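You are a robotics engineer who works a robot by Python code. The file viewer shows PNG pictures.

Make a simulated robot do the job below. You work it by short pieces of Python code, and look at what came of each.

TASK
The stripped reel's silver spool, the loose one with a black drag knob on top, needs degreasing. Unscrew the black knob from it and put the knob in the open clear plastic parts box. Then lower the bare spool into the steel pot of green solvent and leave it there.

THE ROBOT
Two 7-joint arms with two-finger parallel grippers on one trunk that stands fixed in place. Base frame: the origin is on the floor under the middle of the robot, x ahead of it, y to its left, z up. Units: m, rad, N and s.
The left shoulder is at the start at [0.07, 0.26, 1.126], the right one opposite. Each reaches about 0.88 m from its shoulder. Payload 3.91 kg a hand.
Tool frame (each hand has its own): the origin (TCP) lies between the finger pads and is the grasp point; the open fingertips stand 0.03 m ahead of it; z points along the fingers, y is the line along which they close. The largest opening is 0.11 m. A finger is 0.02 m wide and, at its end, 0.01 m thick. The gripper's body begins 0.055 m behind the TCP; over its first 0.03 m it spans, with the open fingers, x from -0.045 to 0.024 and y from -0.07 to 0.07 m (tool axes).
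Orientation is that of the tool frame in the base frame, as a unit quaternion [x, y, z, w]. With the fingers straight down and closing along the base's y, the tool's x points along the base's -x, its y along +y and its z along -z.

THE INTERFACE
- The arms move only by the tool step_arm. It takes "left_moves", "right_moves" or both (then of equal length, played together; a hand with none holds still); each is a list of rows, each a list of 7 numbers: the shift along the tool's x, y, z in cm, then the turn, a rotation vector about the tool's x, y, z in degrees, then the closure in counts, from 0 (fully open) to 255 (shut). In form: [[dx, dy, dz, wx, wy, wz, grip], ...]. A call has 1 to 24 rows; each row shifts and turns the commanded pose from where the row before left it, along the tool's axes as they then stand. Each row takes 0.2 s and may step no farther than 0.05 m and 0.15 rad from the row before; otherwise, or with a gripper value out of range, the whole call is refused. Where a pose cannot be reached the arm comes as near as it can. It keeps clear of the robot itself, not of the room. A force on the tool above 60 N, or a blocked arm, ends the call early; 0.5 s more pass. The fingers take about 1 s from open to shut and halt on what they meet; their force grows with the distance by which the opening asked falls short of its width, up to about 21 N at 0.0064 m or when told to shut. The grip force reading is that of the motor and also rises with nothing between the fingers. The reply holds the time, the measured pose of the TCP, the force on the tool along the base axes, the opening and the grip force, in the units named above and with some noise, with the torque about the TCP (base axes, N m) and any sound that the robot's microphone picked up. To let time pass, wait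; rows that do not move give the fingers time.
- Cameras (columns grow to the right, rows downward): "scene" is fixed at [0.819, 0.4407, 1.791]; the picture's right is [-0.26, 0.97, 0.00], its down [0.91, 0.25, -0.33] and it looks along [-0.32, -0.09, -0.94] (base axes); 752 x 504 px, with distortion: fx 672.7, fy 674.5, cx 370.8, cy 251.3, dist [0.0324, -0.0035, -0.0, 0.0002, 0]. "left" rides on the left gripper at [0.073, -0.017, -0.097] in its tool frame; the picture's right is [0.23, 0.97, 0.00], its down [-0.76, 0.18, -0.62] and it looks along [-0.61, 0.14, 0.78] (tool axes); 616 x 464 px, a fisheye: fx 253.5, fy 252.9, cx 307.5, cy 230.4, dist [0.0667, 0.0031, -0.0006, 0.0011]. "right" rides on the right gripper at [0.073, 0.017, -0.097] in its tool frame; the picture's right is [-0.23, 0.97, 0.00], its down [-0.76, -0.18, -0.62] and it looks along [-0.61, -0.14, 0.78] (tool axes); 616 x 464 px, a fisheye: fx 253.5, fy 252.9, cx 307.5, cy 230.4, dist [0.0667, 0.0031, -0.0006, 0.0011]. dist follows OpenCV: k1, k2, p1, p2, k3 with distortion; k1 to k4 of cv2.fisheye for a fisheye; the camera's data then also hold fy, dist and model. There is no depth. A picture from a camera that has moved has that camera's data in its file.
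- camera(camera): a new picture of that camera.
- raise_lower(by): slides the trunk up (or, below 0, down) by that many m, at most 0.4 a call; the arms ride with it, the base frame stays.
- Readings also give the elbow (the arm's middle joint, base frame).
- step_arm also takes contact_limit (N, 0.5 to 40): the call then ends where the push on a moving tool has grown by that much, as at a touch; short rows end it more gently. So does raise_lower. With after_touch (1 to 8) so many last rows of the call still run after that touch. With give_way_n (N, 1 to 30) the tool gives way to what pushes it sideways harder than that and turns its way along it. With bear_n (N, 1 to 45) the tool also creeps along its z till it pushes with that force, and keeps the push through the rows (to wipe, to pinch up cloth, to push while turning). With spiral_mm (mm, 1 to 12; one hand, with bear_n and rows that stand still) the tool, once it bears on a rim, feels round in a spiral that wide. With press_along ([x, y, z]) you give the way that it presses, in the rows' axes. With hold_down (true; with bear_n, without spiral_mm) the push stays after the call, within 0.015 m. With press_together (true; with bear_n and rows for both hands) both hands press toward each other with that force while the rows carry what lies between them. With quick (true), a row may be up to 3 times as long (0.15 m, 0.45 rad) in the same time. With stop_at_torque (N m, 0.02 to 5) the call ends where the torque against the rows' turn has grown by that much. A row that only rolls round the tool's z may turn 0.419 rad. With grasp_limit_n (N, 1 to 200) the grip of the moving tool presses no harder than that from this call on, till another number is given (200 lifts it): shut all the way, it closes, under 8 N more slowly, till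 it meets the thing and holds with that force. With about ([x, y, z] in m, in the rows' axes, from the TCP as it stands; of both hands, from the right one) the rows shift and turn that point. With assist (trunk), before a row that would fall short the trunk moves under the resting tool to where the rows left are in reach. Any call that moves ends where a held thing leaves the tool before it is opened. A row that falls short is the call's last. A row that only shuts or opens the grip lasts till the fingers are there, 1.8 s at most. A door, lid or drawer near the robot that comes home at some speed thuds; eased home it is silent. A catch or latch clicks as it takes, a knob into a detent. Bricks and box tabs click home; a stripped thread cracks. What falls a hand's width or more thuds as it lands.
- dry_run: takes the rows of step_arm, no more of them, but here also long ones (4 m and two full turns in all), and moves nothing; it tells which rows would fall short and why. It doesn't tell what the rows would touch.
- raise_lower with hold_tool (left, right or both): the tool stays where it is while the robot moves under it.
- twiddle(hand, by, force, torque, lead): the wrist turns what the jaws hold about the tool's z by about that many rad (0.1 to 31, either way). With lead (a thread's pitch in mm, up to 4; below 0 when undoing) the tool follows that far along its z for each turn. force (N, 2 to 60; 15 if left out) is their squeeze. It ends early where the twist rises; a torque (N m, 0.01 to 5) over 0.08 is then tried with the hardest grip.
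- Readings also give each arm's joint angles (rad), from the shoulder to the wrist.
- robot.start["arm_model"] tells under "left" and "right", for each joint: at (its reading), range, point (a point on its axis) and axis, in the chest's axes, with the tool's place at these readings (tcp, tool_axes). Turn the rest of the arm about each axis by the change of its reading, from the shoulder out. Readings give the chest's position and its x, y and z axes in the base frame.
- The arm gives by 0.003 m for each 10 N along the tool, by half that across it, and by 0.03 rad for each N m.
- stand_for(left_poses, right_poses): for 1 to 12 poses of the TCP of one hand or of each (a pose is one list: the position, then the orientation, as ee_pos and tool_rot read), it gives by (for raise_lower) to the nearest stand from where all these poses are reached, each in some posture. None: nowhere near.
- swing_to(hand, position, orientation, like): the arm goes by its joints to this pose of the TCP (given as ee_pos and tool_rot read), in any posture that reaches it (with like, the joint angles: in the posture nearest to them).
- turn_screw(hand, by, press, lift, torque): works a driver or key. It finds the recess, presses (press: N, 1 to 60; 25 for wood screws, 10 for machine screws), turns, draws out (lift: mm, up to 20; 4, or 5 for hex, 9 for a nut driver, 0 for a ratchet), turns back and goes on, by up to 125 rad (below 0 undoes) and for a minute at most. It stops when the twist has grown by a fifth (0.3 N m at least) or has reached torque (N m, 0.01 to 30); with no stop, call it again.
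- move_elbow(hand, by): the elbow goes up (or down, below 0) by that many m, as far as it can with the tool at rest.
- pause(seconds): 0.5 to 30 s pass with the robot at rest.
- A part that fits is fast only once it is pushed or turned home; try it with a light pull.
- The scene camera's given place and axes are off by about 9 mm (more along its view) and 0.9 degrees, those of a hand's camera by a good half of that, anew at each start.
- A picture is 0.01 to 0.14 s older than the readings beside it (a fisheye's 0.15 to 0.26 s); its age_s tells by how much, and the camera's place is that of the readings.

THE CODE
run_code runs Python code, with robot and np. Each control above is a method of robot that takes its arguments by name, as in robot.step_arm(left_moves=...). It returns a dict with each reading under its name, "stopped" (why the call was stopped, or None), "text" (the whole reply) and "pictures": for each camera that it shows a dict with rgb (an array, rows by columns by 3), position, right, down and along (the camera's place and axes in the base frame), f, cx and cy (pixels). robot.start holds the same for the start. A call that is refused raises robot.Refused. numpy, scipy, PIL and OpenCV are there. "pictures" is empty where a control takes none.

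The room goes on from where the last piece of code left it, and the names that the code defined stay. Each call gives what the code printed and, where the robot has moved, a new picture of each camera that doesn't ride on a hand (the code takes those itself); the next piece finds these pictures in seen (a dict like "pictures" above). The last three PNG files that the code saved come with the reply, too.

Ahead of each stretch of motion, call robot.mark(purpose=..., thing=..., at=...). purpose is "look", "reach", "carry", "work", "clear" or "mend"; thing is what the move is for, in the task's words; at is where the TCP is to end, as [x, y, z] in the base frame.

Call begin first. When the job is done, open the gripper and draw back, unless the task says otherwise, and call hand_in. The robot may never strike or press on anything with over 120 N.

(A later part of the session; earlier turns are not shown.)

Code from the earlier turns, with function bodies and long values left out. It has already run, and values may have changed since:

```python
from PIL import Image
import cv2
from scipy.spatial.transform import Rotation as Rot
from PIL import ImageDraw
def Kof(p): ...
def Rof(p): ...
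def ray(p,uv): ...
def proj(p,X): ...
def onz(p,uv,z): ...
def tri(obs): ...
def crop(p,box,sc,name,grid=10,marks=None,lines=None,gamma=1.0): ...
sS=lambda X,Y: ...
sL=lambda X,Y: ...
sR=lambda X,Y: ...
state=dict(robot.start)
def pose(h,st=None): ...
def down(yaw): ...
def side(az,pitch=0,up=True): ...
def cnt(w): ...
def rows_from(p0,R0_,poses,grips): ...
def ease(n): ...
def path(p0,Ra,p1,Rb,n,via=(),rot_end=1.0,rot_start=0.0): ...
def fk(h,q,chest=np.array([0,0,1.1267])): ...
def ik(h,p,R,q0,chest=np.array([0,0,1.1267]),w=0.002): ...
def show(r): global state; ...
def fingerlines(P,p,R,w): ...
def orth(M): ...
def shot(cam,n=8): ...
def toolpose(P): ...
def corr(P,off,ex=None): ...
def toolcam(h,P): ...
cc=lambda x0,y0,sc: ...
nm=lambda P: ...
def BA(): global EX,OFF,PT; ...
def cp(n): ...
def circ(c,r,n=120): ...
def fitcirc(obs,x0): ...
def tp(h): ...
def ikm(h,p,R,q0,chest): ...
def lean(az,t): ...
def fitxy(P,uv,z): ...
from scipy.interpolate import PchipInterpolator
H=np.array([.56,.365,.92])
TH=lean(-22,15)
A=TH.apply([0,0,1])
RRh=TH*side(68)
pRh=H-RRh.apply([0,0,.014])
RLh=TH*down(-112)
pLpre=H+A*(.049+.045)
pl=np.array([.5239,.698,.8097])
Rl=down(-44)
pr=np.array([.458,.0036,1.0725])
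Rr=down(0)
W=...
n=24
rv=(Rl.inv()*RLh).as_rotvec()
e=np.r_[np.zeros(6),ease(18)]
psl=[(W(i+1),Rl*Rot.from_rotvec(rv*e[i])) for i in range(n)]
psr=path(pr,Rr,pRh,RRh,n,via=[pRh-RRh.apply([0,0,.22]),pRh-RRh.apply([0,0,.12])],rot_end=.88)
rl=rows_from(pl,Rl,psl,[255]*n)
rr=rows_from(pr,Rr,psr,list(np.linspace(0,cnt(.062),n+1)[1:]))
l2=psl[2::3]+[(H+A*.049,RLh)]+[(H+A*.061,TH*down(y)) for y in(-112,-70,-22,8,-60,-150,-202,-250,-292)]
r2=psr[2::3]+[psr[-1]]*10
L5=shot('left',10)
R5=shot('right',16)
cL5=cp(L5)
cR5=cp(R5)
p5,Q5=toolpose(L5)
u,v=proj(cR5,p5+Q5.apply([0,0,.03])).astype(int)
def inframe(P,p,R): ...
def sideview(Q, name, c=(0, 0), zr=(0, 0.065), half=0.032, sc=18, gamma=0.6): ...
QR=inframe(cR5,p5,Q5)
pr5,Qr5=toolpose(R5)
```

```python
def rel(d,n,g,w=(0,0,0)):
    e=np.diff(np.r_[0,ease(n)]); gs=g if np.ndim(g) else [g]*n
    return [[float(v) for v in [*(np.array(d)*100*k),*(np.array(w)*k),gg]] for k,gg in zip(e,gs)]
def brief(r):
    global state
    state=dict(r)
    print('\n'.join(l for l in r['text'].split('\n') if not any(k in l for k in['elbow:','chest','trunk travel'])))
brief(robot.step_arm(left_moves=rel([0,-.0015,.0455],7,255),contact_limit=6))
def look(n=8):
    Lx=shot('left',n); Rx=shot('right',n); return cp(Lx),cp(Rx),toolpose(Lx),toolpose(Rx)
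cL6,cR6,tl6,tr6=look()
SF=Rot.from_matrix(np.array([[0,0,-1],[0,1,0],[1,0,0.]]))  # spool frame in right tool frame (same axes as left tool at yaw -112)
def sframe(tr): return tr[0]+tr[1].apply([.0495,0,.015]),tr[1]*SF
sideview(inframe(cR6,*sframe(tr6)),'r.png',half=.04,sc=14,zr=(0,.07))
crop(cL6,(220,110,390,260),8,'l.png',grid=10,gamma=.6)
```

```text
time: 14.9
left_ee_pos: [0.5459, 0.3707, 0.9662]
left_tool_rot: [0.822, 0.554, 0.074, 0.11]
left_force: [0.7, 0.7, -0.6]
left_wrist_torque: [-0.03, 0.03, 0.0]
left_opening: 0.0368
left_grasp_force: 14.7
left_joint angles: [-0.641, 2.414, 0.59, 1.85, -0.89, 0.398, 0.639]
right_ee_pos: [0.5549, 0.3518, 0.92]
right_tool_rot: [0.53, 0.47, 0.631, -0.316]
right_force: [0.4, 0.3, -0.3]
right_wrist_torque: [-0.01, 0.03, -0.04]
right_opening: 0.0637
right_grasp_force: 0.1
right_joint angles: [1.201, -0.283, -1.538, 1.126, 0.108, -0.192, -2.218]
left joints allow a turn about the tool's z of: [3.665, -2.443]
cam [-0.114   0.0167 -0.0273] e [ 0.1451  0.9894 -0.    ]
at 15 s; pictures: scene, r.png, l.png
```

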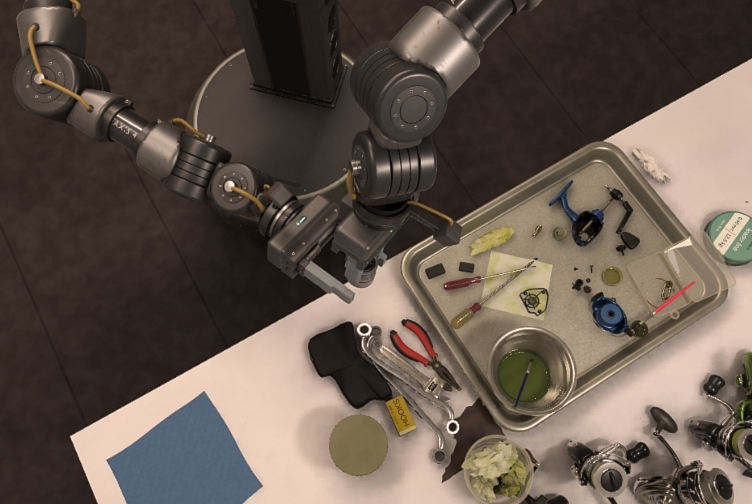

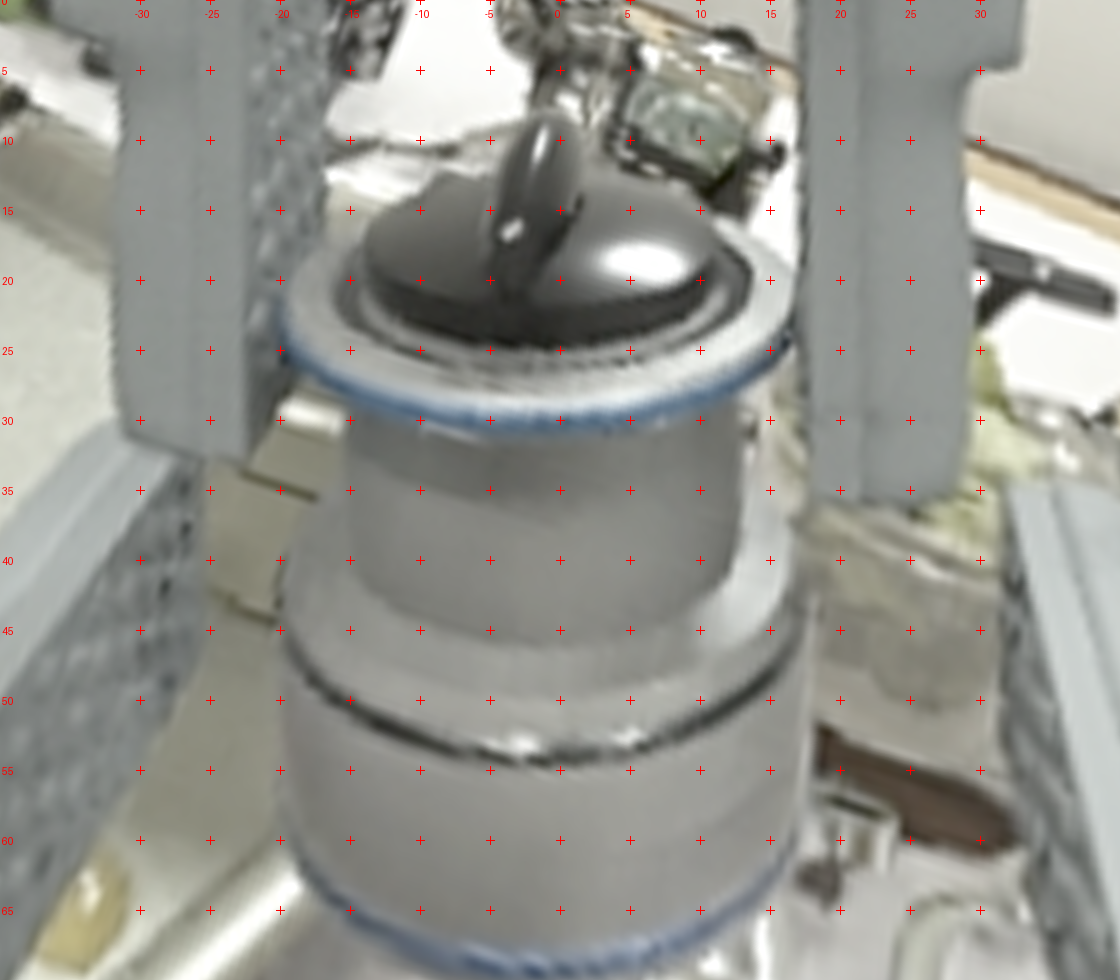

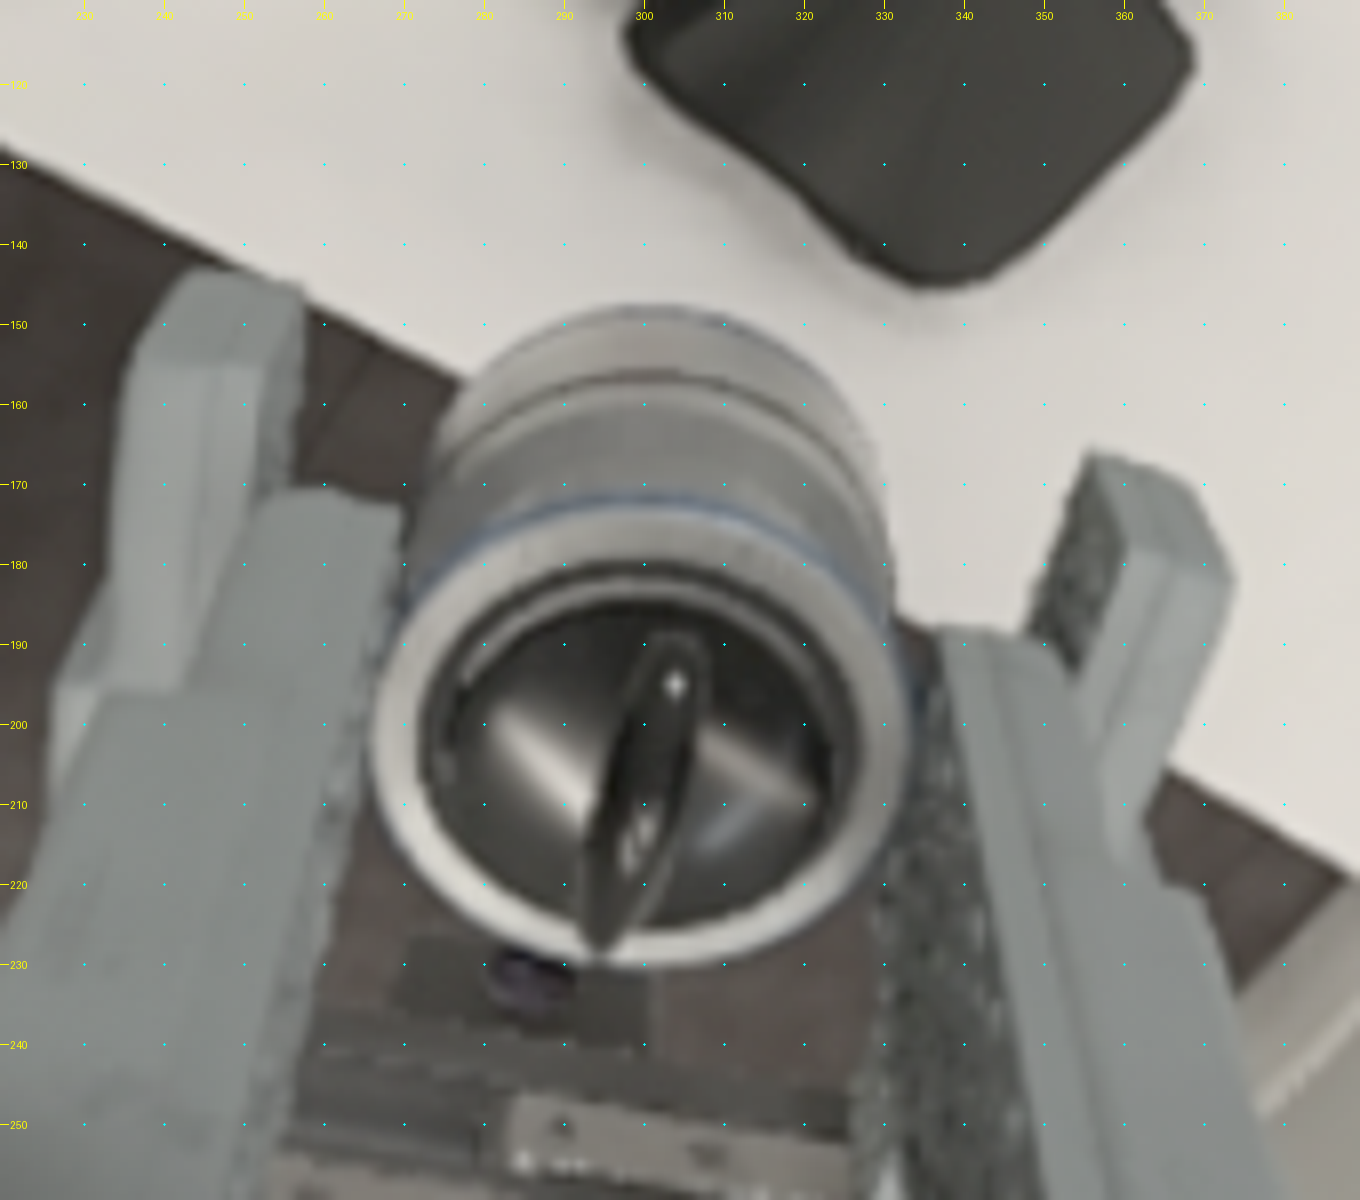

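```python
robot.mark(purpose='reach',thing='silver spool (right hand holds it by the skirt)',at=[float(v) for v in pRh])
brief(robot.step_arm(right_moves=[[-.08,-.08,0,0,0,0,cnt(.05)],[0,0,0,0,0,0,cnt(.041)],[0,0,0,0,0,0,255],[0,0,0,0,0,0,255]],grasp_limit_n=200))
cL7,cR7,tl7,tr7=look()
sideview(inframe(cR7,*sframe(tr7)),'r.png',half=.04,sc=14,zr=(0,.07))
crop(cL7,(220,110,390,260),8,'l.png',grid=10,gamma=.6)
```

```text
time: 16.1
left_ee_pos: [0.5462, 0.3706, 0.9665]
left_tool_rot: [0.822, 0.554, 0.074, 0.111]
left_force: [1.7, 0.4, 0.0]
left_mean force: [0.59, 0.39, -0.32]
left_wrist_torque: [0.01, 0.0, 0.03]
left_opening: 0.0368
left_grasp_force: 14.2
left_joint angles: [-0.641, 2.414, 0.59, 1.85, -0.89, 0.398, 0.639]
right_ee_pos: [0.5524, 0.3527, 0.9174]
right_tool_rot: [0.53, 0.47, 0.631, -0.316]
right_force: [-0.8, 0.2, -0.9]
right_mean force: [-0.82, -0.3, -0.07]
right_wrist_torque: [0.0, -0.05, 0.01]
right_opening: 0.0374
right_grasp_force: 20.7
right_joint angles: [1.199, -0.283, -1.541, 1.124, 0.11, -0.192, -2.22]
right joints allow a turn about the tool's z of: [1.047, -1.396]
cam [-0.114   0.0167 -0.0273] e [ 0.1451  0.9894 -0.    ]
at 16 s; pictures: scene, r.png, l.png
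```

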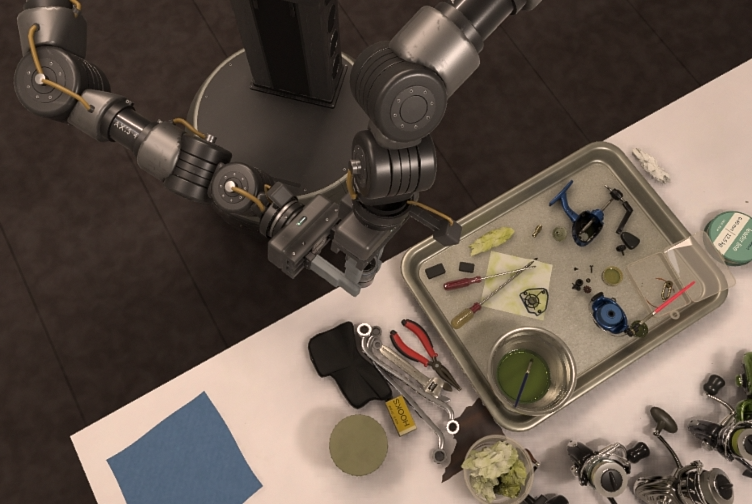

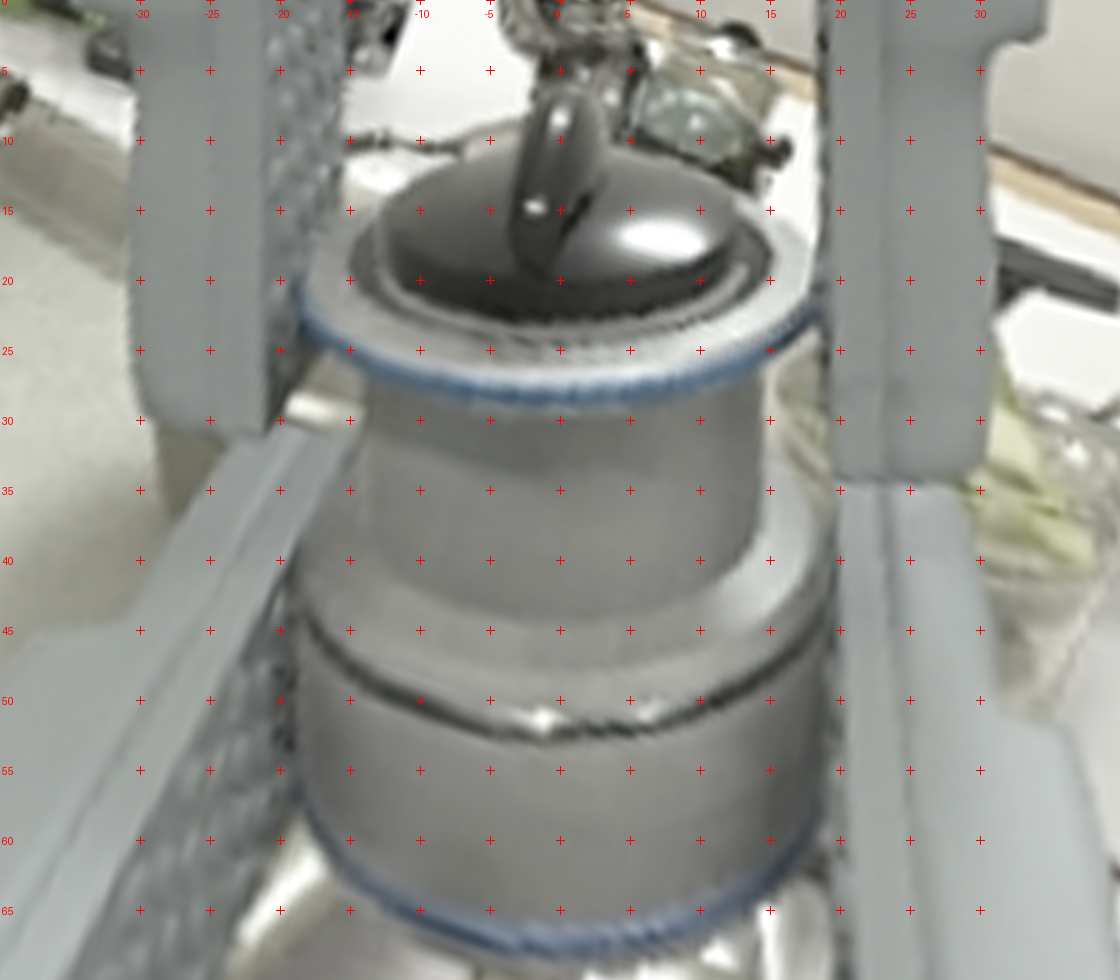

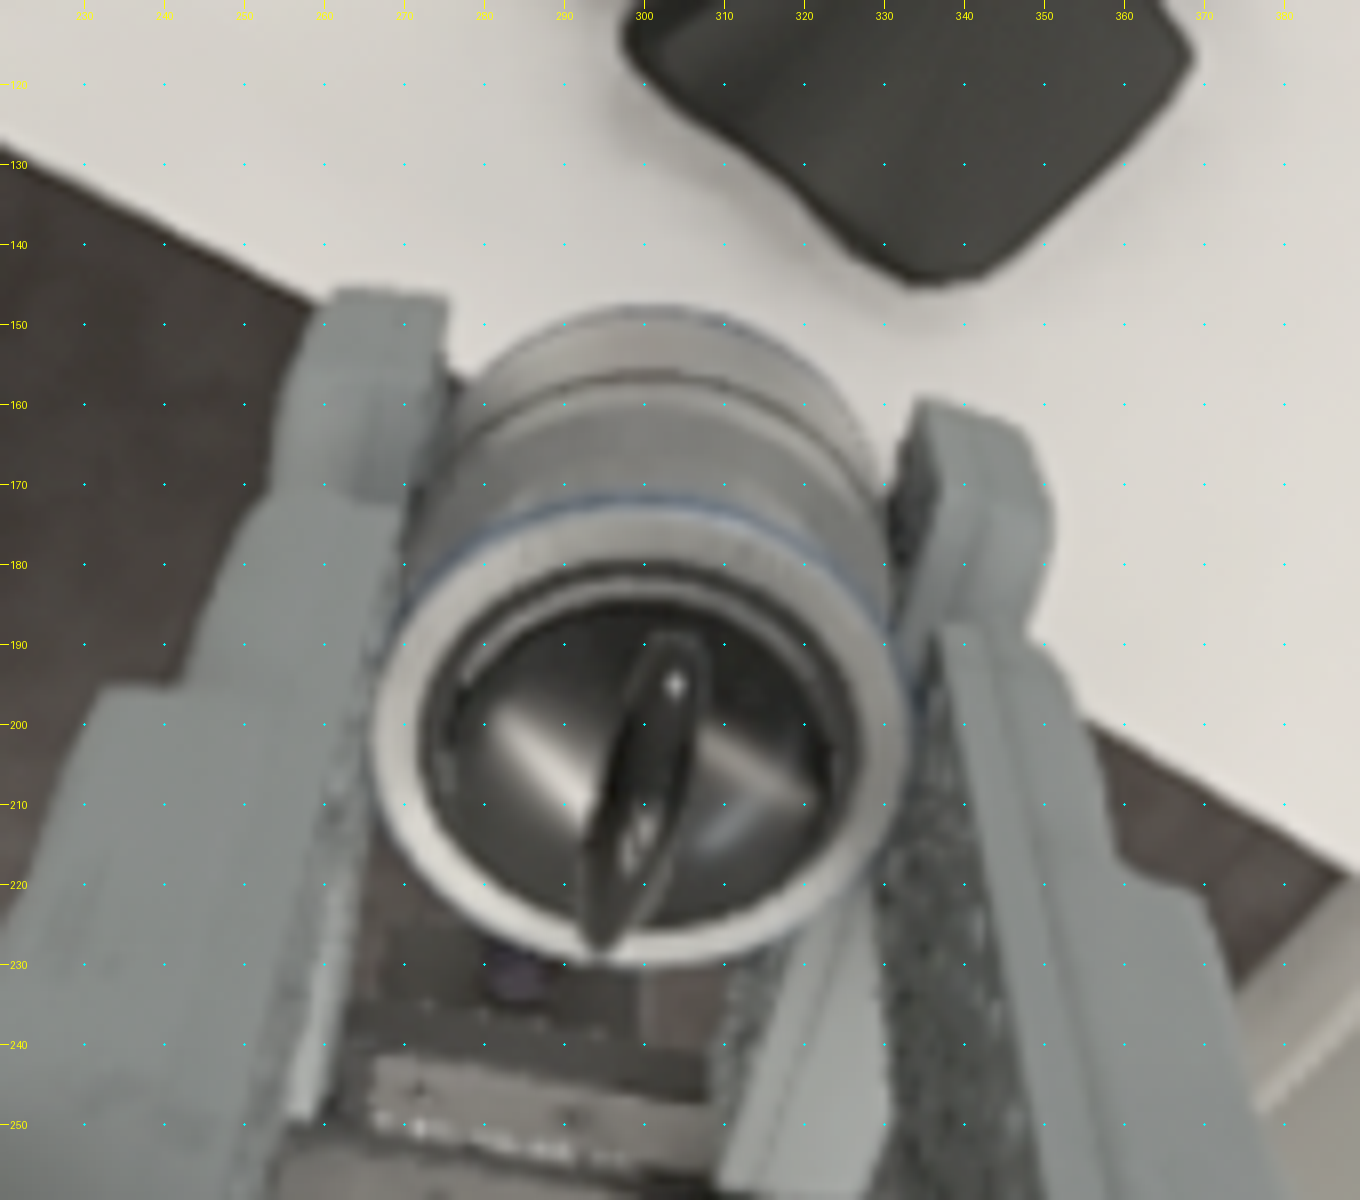

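```python
k7=cc(220,110,8); QL=inframe(cL7,*tl7)
print('inner',fitxy(QL,[k7(416,735),k7(860,745),k7(635,560),k7(660,932)],.0198))
print('outer',fitxy(QL,[k7(370,730),k7(912,750),k7(640,505),k7(645,969)],.0208))
print('black ring',onz(QL,k7(645,372),.042),'bottom',onz(QL,k7(648,304),.057))
print('fin ends',onz(QL,k7(677,634),.0145),onz(QL,k7(598,958),.013))
m7=[circ([0,0,.0198],.0152),circ([0,0,.021],.0188),circ([0,0,.0168],.013),circ([0,0,.042],.019),circ([0,0,.057],.019)]
crop(QL,(255,140,345,240),12,'l.png',grid=10,gamma=.6,lines=[proj(QL,m) for m in m7])
QR=inframe(cR7,*sframe(tr7)); u,v=proj(QR,[0,0,.035]).astype(int)
crop(QR,(u-55,v-65,u+55,v+60),10,'r.png',grid=10,gamma=.6,lines=[proj(QR,m) for m in m7])
```

```text
inner [ 0.0007 -0.0004  0.015 ]
outer [ 0.0003 -0.0001  0.0186]
black ring [ 0.0191 -0.0044  0.042 ] bottom [ 0.0188 -0.0044  0.057 ]
fin ends [ 0.0135 -0.0005  0.0145] [-0.0116 -0.0003  0.013 ]
at 16 s; pictures: l.png, r.png
```

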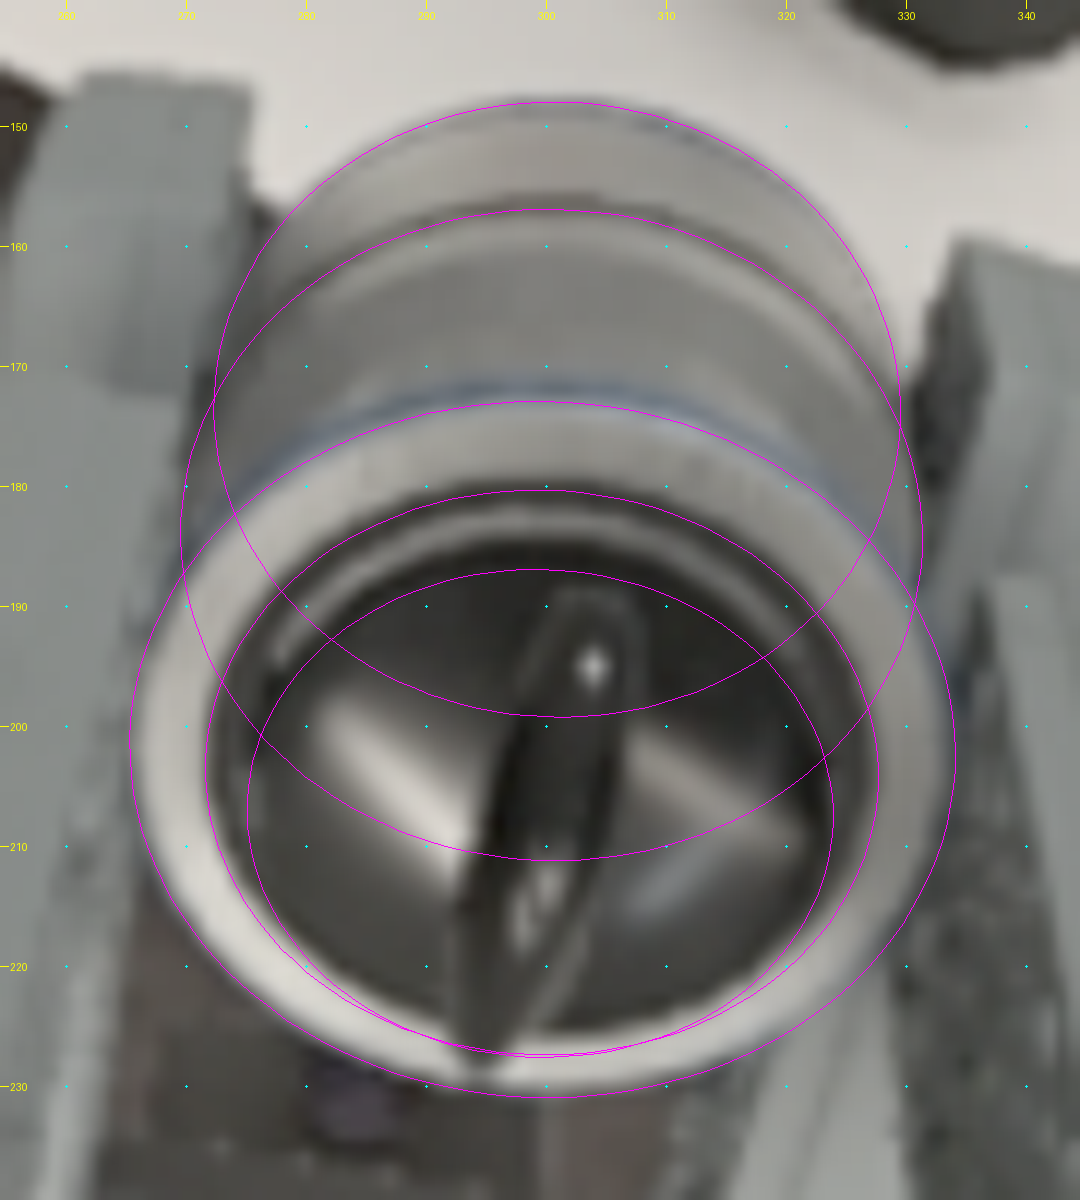

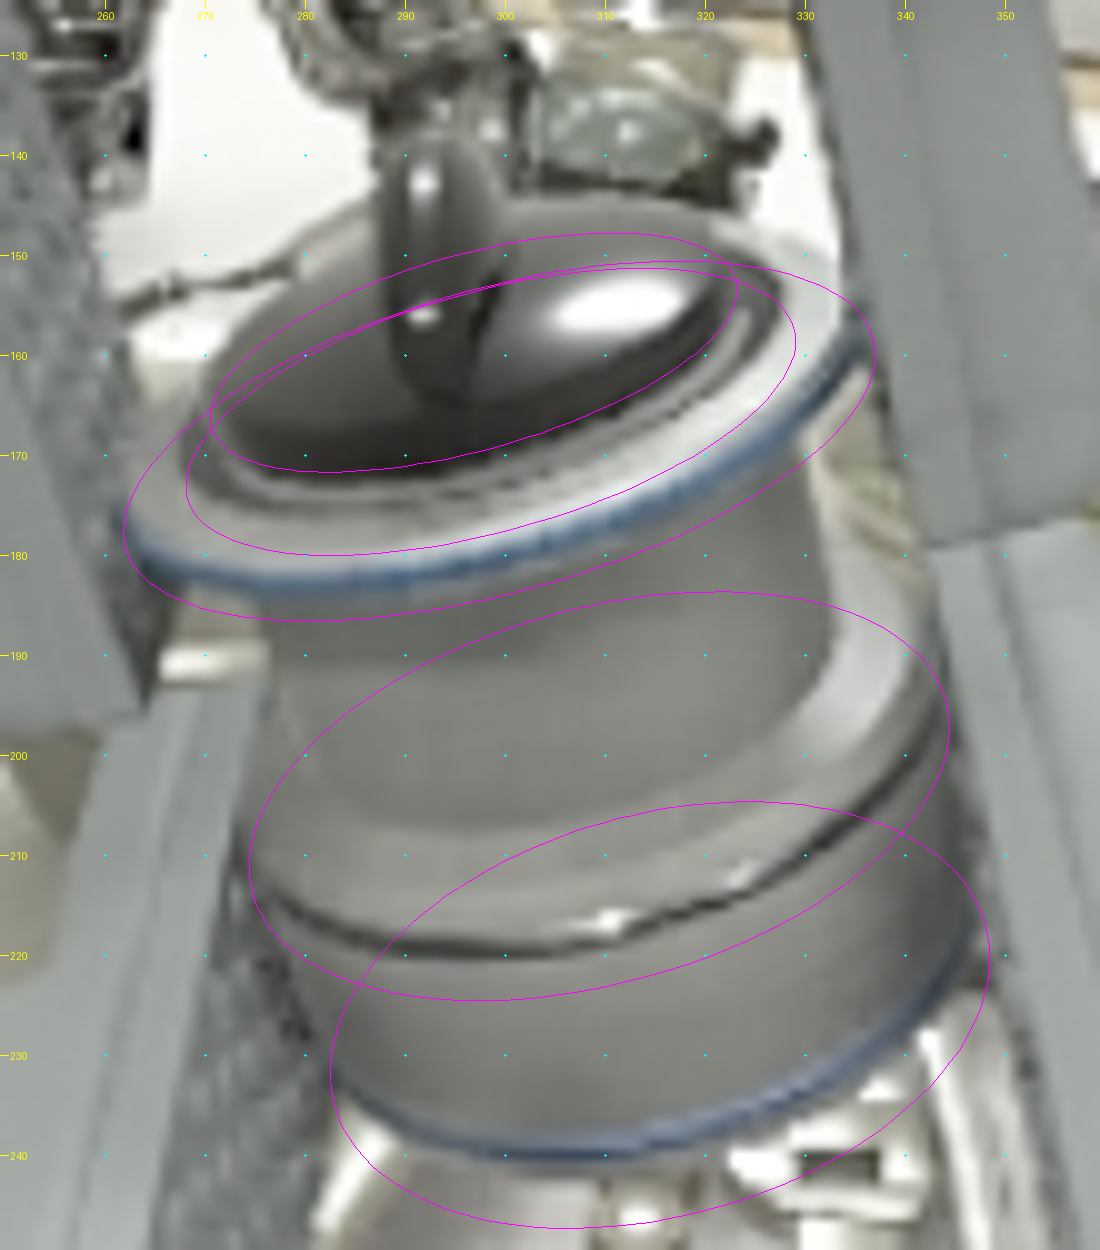

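```python
pK=H+A*.0595
robot.mark(purpose='reach',thing='black drag knob',at=[float(v) for v in pK])
g=cnt(.044)
brief(robot.step_arm(left_moves=[[0,0,0,0,0,0,g],[0,0,0,0,0,0,g]]+rel([.0004,0,-.0108],4,g)))
cL8,cR8,tl8,tr8=look()
sideview(inframe(cR8,*sframe(tr8)),'r.png',half=.04,sc=14,zr=(0,.07))
QL=inframe(cL8,*tl8)
crop(QL,(235,125,365,235),10,'l.png',grid=10,gamma=.6,lines=[proj(QL,m+[0,0,.0108]) for m in m7])
```

```text
time: 17.9
left_ee_pos: [0.5434, 0.3718, 0.9779]
left_tool_rot: [0.822, 0.554, 0.074, 0.111]
left_force: [1.0, 0.5, 1.0]
left_wrist_torque: [0.0, -0.01, -0.02]
left_opening: 0.0436
left_grasp_force: 0.0
left_joint angles: [-0.616, 2.414, 0.59, 1.85, -0.902, 0.419, 0.637]
right_ee_pos: [0.5527, 0.3527, 0.9174]
right_tool_rot: [0.53, 0.47, 0.631, -0.316]
right_force: [0.6, -0.3, -0.7]
right_wrist_torque: [0.02, -0.02, 0.02]
right_opening: 0.0374
right_grasp_force: 20.7
right_joint angles: [1.199, -0.283, -1.539, 1.124, 0.11, -0.192, -2.22]
left joints allow a turn about the tool's z of: [3.665, -2.443]
cam [-0.114   0.0167 -0.0273] e [ 0.1451  0.9894 -0.    ]
at 18 s; pictures: scene, r.png, l.png
```

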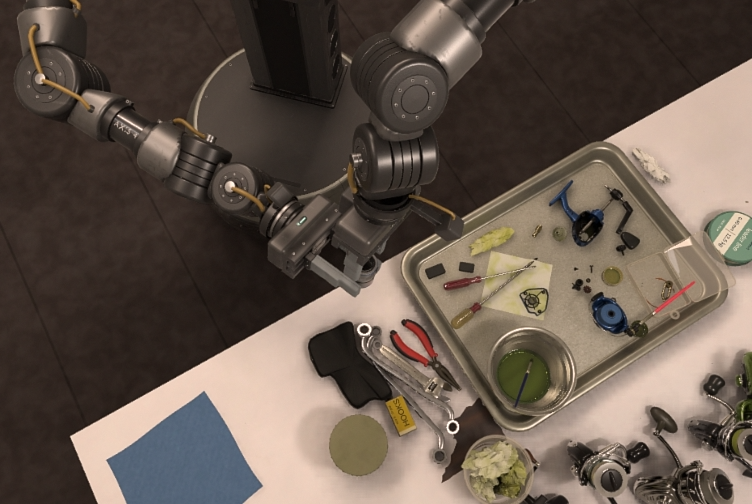

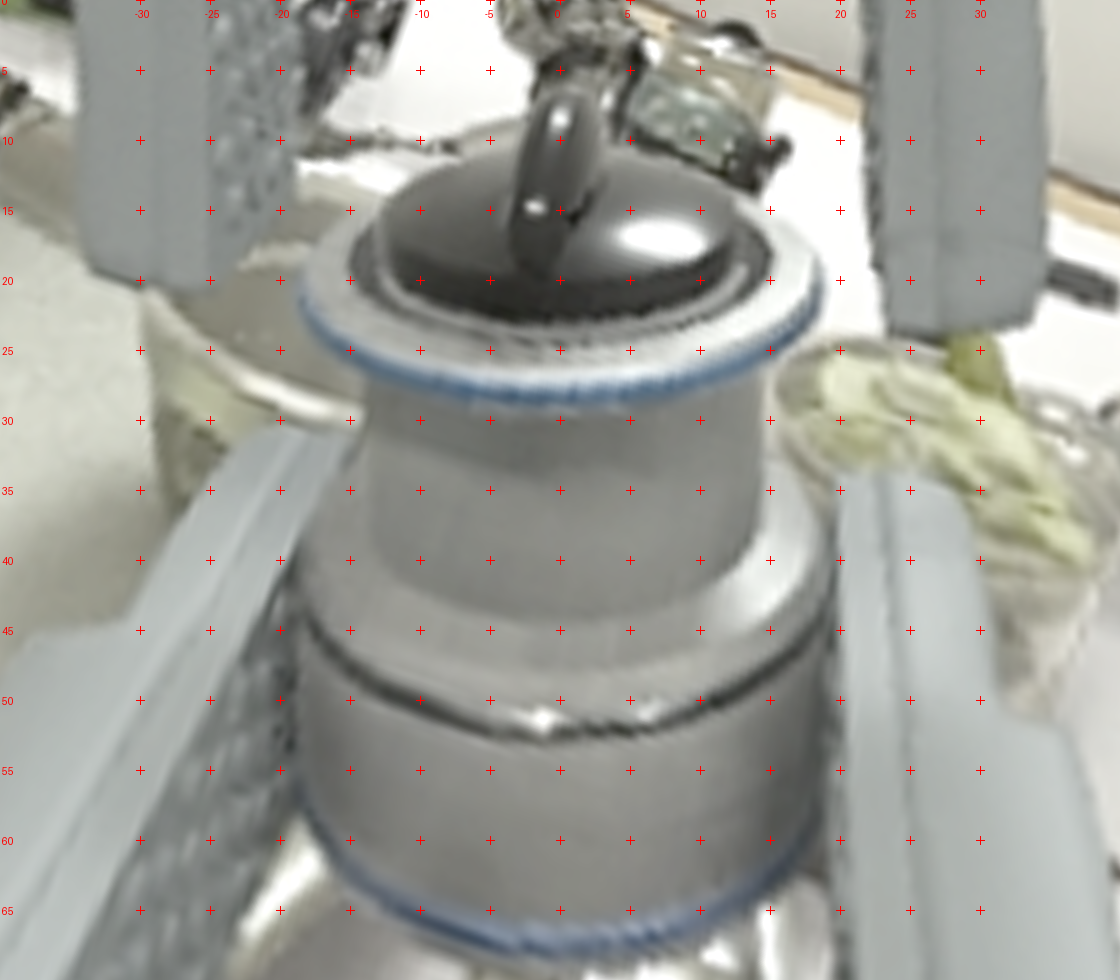

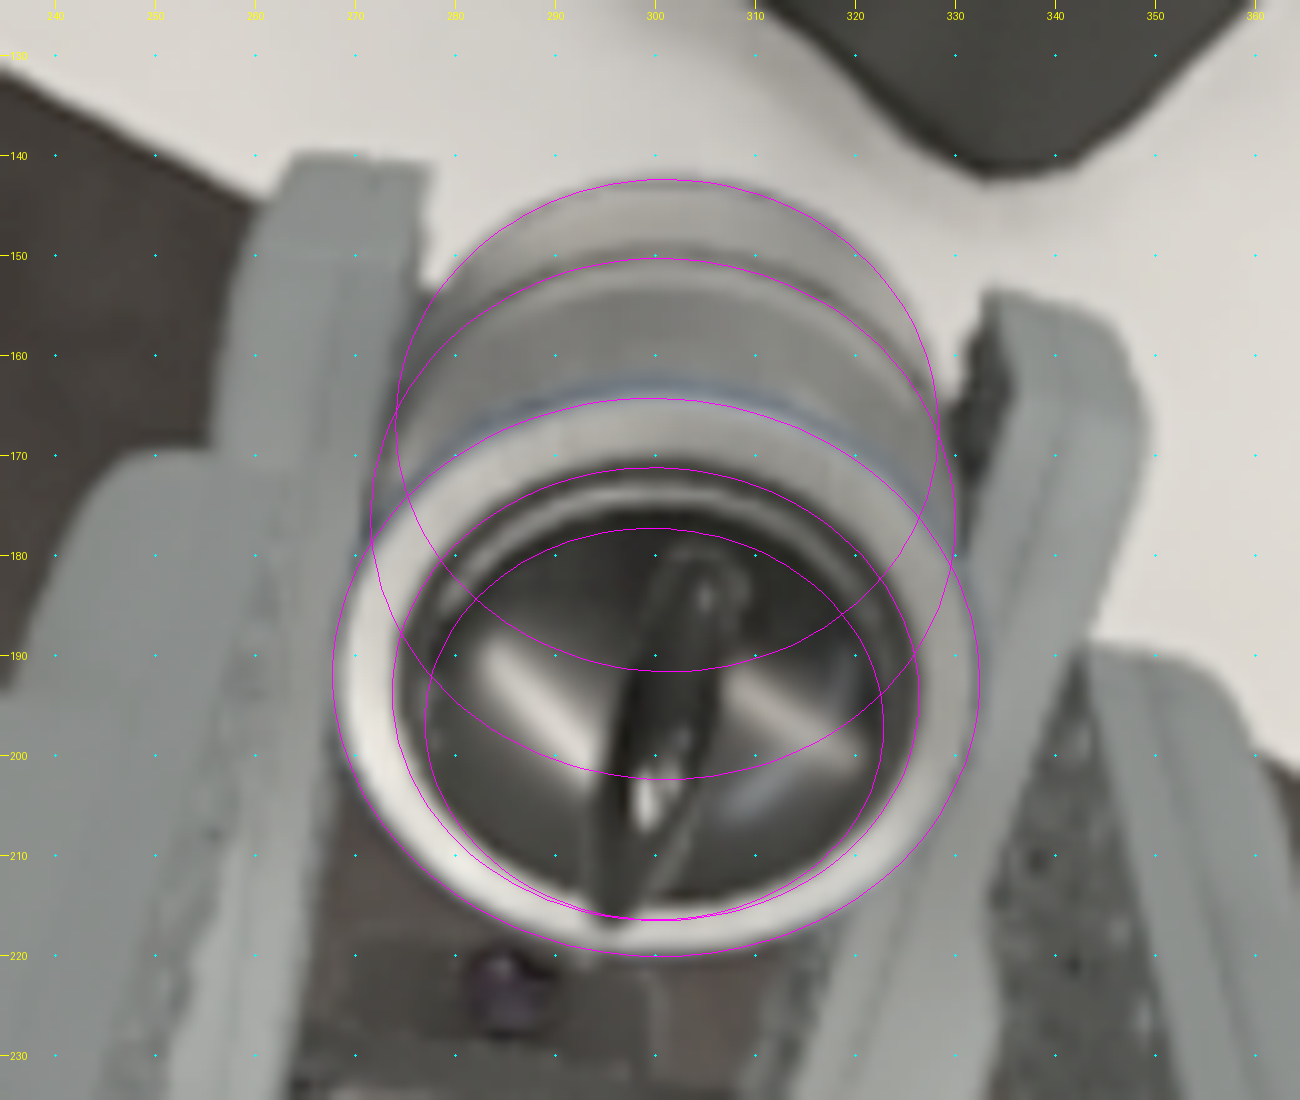

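```python
brief(robot.step_arm(left_moves=[[.03,0,-.05,0,0,0,cnt(.040)],[0,0,0,0,0,0,cnt(.032)],[0,0,0,0,0,0,255],[0,0,0,0,0,0,255]],grasp_limit_n=200))
cL9,cR9,tl9,tr9=look()
sideview(inframe(cR9,*sframe(tr9)),'r.png',half=.04,sc=14,zr=(0,.07))
QL=inframe(cL9,*tl9)
crop(QL,(235,125,365,235),10,'l.png',grid=10,gamma=.6,lines=[proj(QL,m+[0,0,.0108]) for m in m7[1:2]])
```

```text
time: 19.3
left_ee_pos: [0.5442, 0.3722, 0.9772]
left_tool_rot: [0.821, 0.555, 0.074, 0.11]
left_force: [1.1, 0.3, 0.1]
left_mean force: [0.34, 0.49, 0.09]
left_wrist_torque: [0.01, -0.02, 0.01]
left_opening: 0.0252
left_grasp_force: 20.8
left_joint angles: [-0.616, 2.414, 0.588, 1.847, -0.902, 0.422, 0.635]
right_ee_pos: [0.5525, 0.3524, 0.9173]
right_tool_rot: [0.53, 0.469, 0.632, -0.316]
right_force: [-0.8, -1.0, -0.8]
right_mean force: [-0.46, -0.57, -0.25]
right_wrist_torque: [0.03, -0.01, -0.02]
right_opening: 0.0374
right_grasp_force: 20.9
right_joint angles: [1.197, -0.283, -1.541, 1.126, 0.112, -0.192, -2.22]
left joints allow a turn about the tool's z of: [3.665, -2.443]
cam [-0.114   0.0167 -0.0273] e [ 0.1451  0.9894 -0.    ]
at 19 s; pictures: scene, r.png, l.png
```

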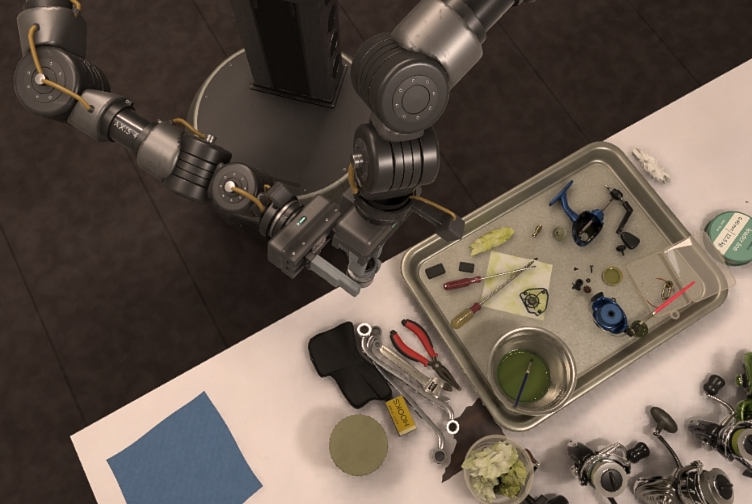

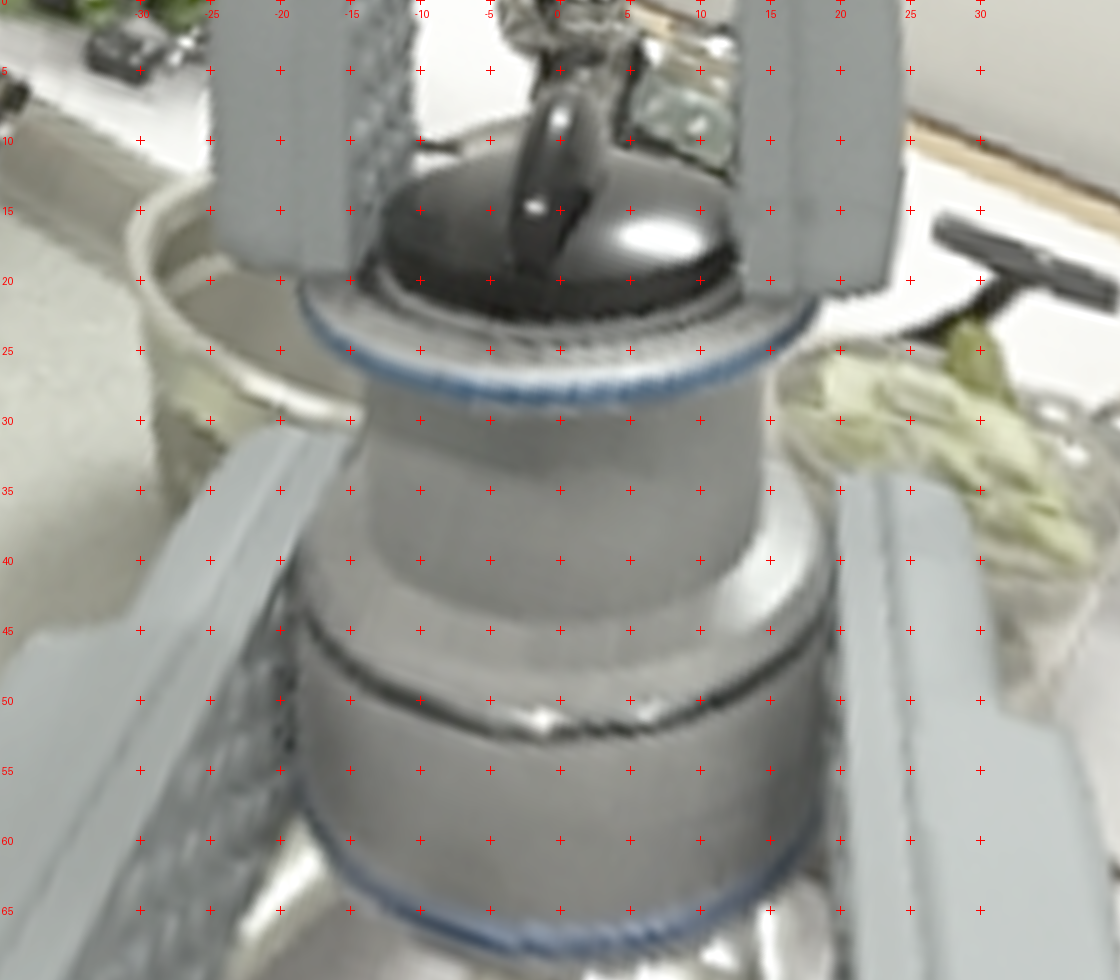

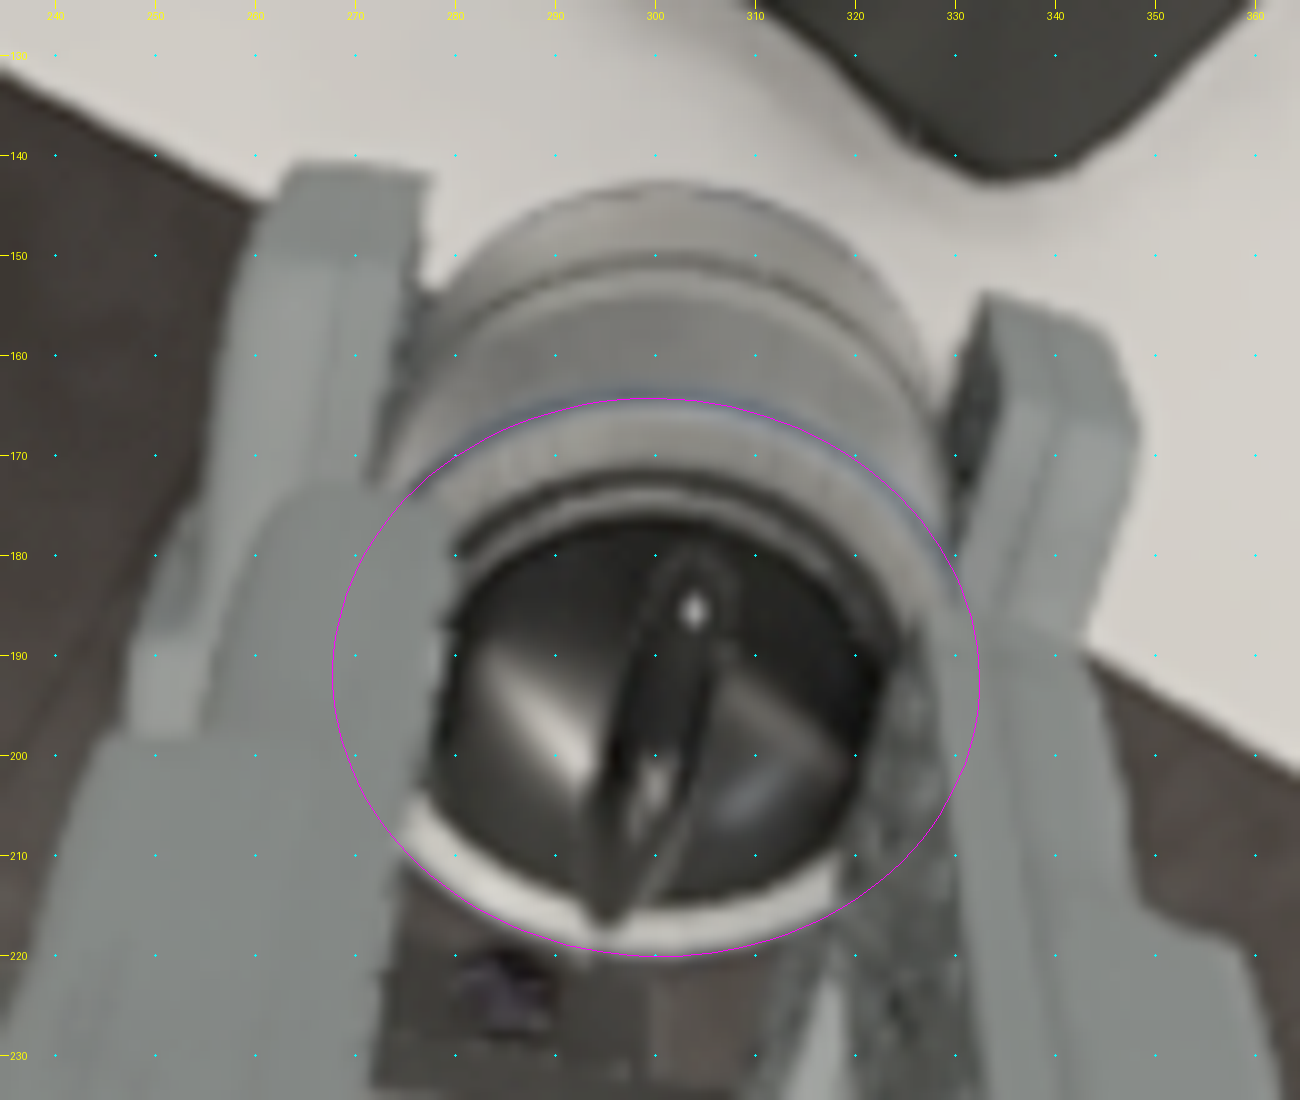

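```python
robot.mark(purpose='work',thing='black drag knob',at=[float(v) for v in pK])
angs=[3,6,9,12,15,17,17,15,12,9,5]
brief(robot.step_arm(left_moves=[[0,0,0,0,0,-a_,255] for a_ in angs]+[[0,0,0,0,0,0,255]]*2,stop_at_torque=.7))
def both(z0=0):
    global cLx,cRx,tlx,trx
    cLx,cRx,tlx,trx=look()
    sideview(inframe(cRx,*sframe(trx)),'r.png',half=.04,sc=14,zr=(z0,z0+.07))
    crop(cLx,(235,125,365,235),8,'l.png',grid=10,gamma=.6)
both()
```

```text
time: 22.1
left_ee_pos: [0.544, 0.3718, 0.9776]
left_tool_rot: [-0.071, 0.989, -0.058, 0.117]
left_force: [-1.3, -0.5, 0.5]
left_mean force: [-1.58, 0.34, 0.07]
left_wrist_torque: [0.03, 0.07, 0.0]
left_opening: 0.0252
left_grasp_force: 21.3
left_joint angles: [-0.712, 2.34, 0.796, 1.826, -1.087, 0.382, 2.681]
right_ee_pos: [0.5537, 0.3512, 0.9186]
right_tool_rot: [0.531, 0.469, 0.631, -0.316]
right_force: [1.3, -0.1, 0.8]
right_mean force: [1.62, -0.31, 0.69]
right_wrist_torque: [-0.01, 0.08, -0.03]
right_opening: 0.0374
right_grasp_force: 20.7
right_joint angles: [1.197, -0.283, -1.539, 1.122, 0.11, -0.192, -2.218]
left joints allow a turn about the tool's z of: [5.76, -0.349]
cam [-0.114   0.0167 -0.0273] e [ 0.1451  0.9894 -0.    ]
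at 22 s; pictures: scene, r.png, l.png
```

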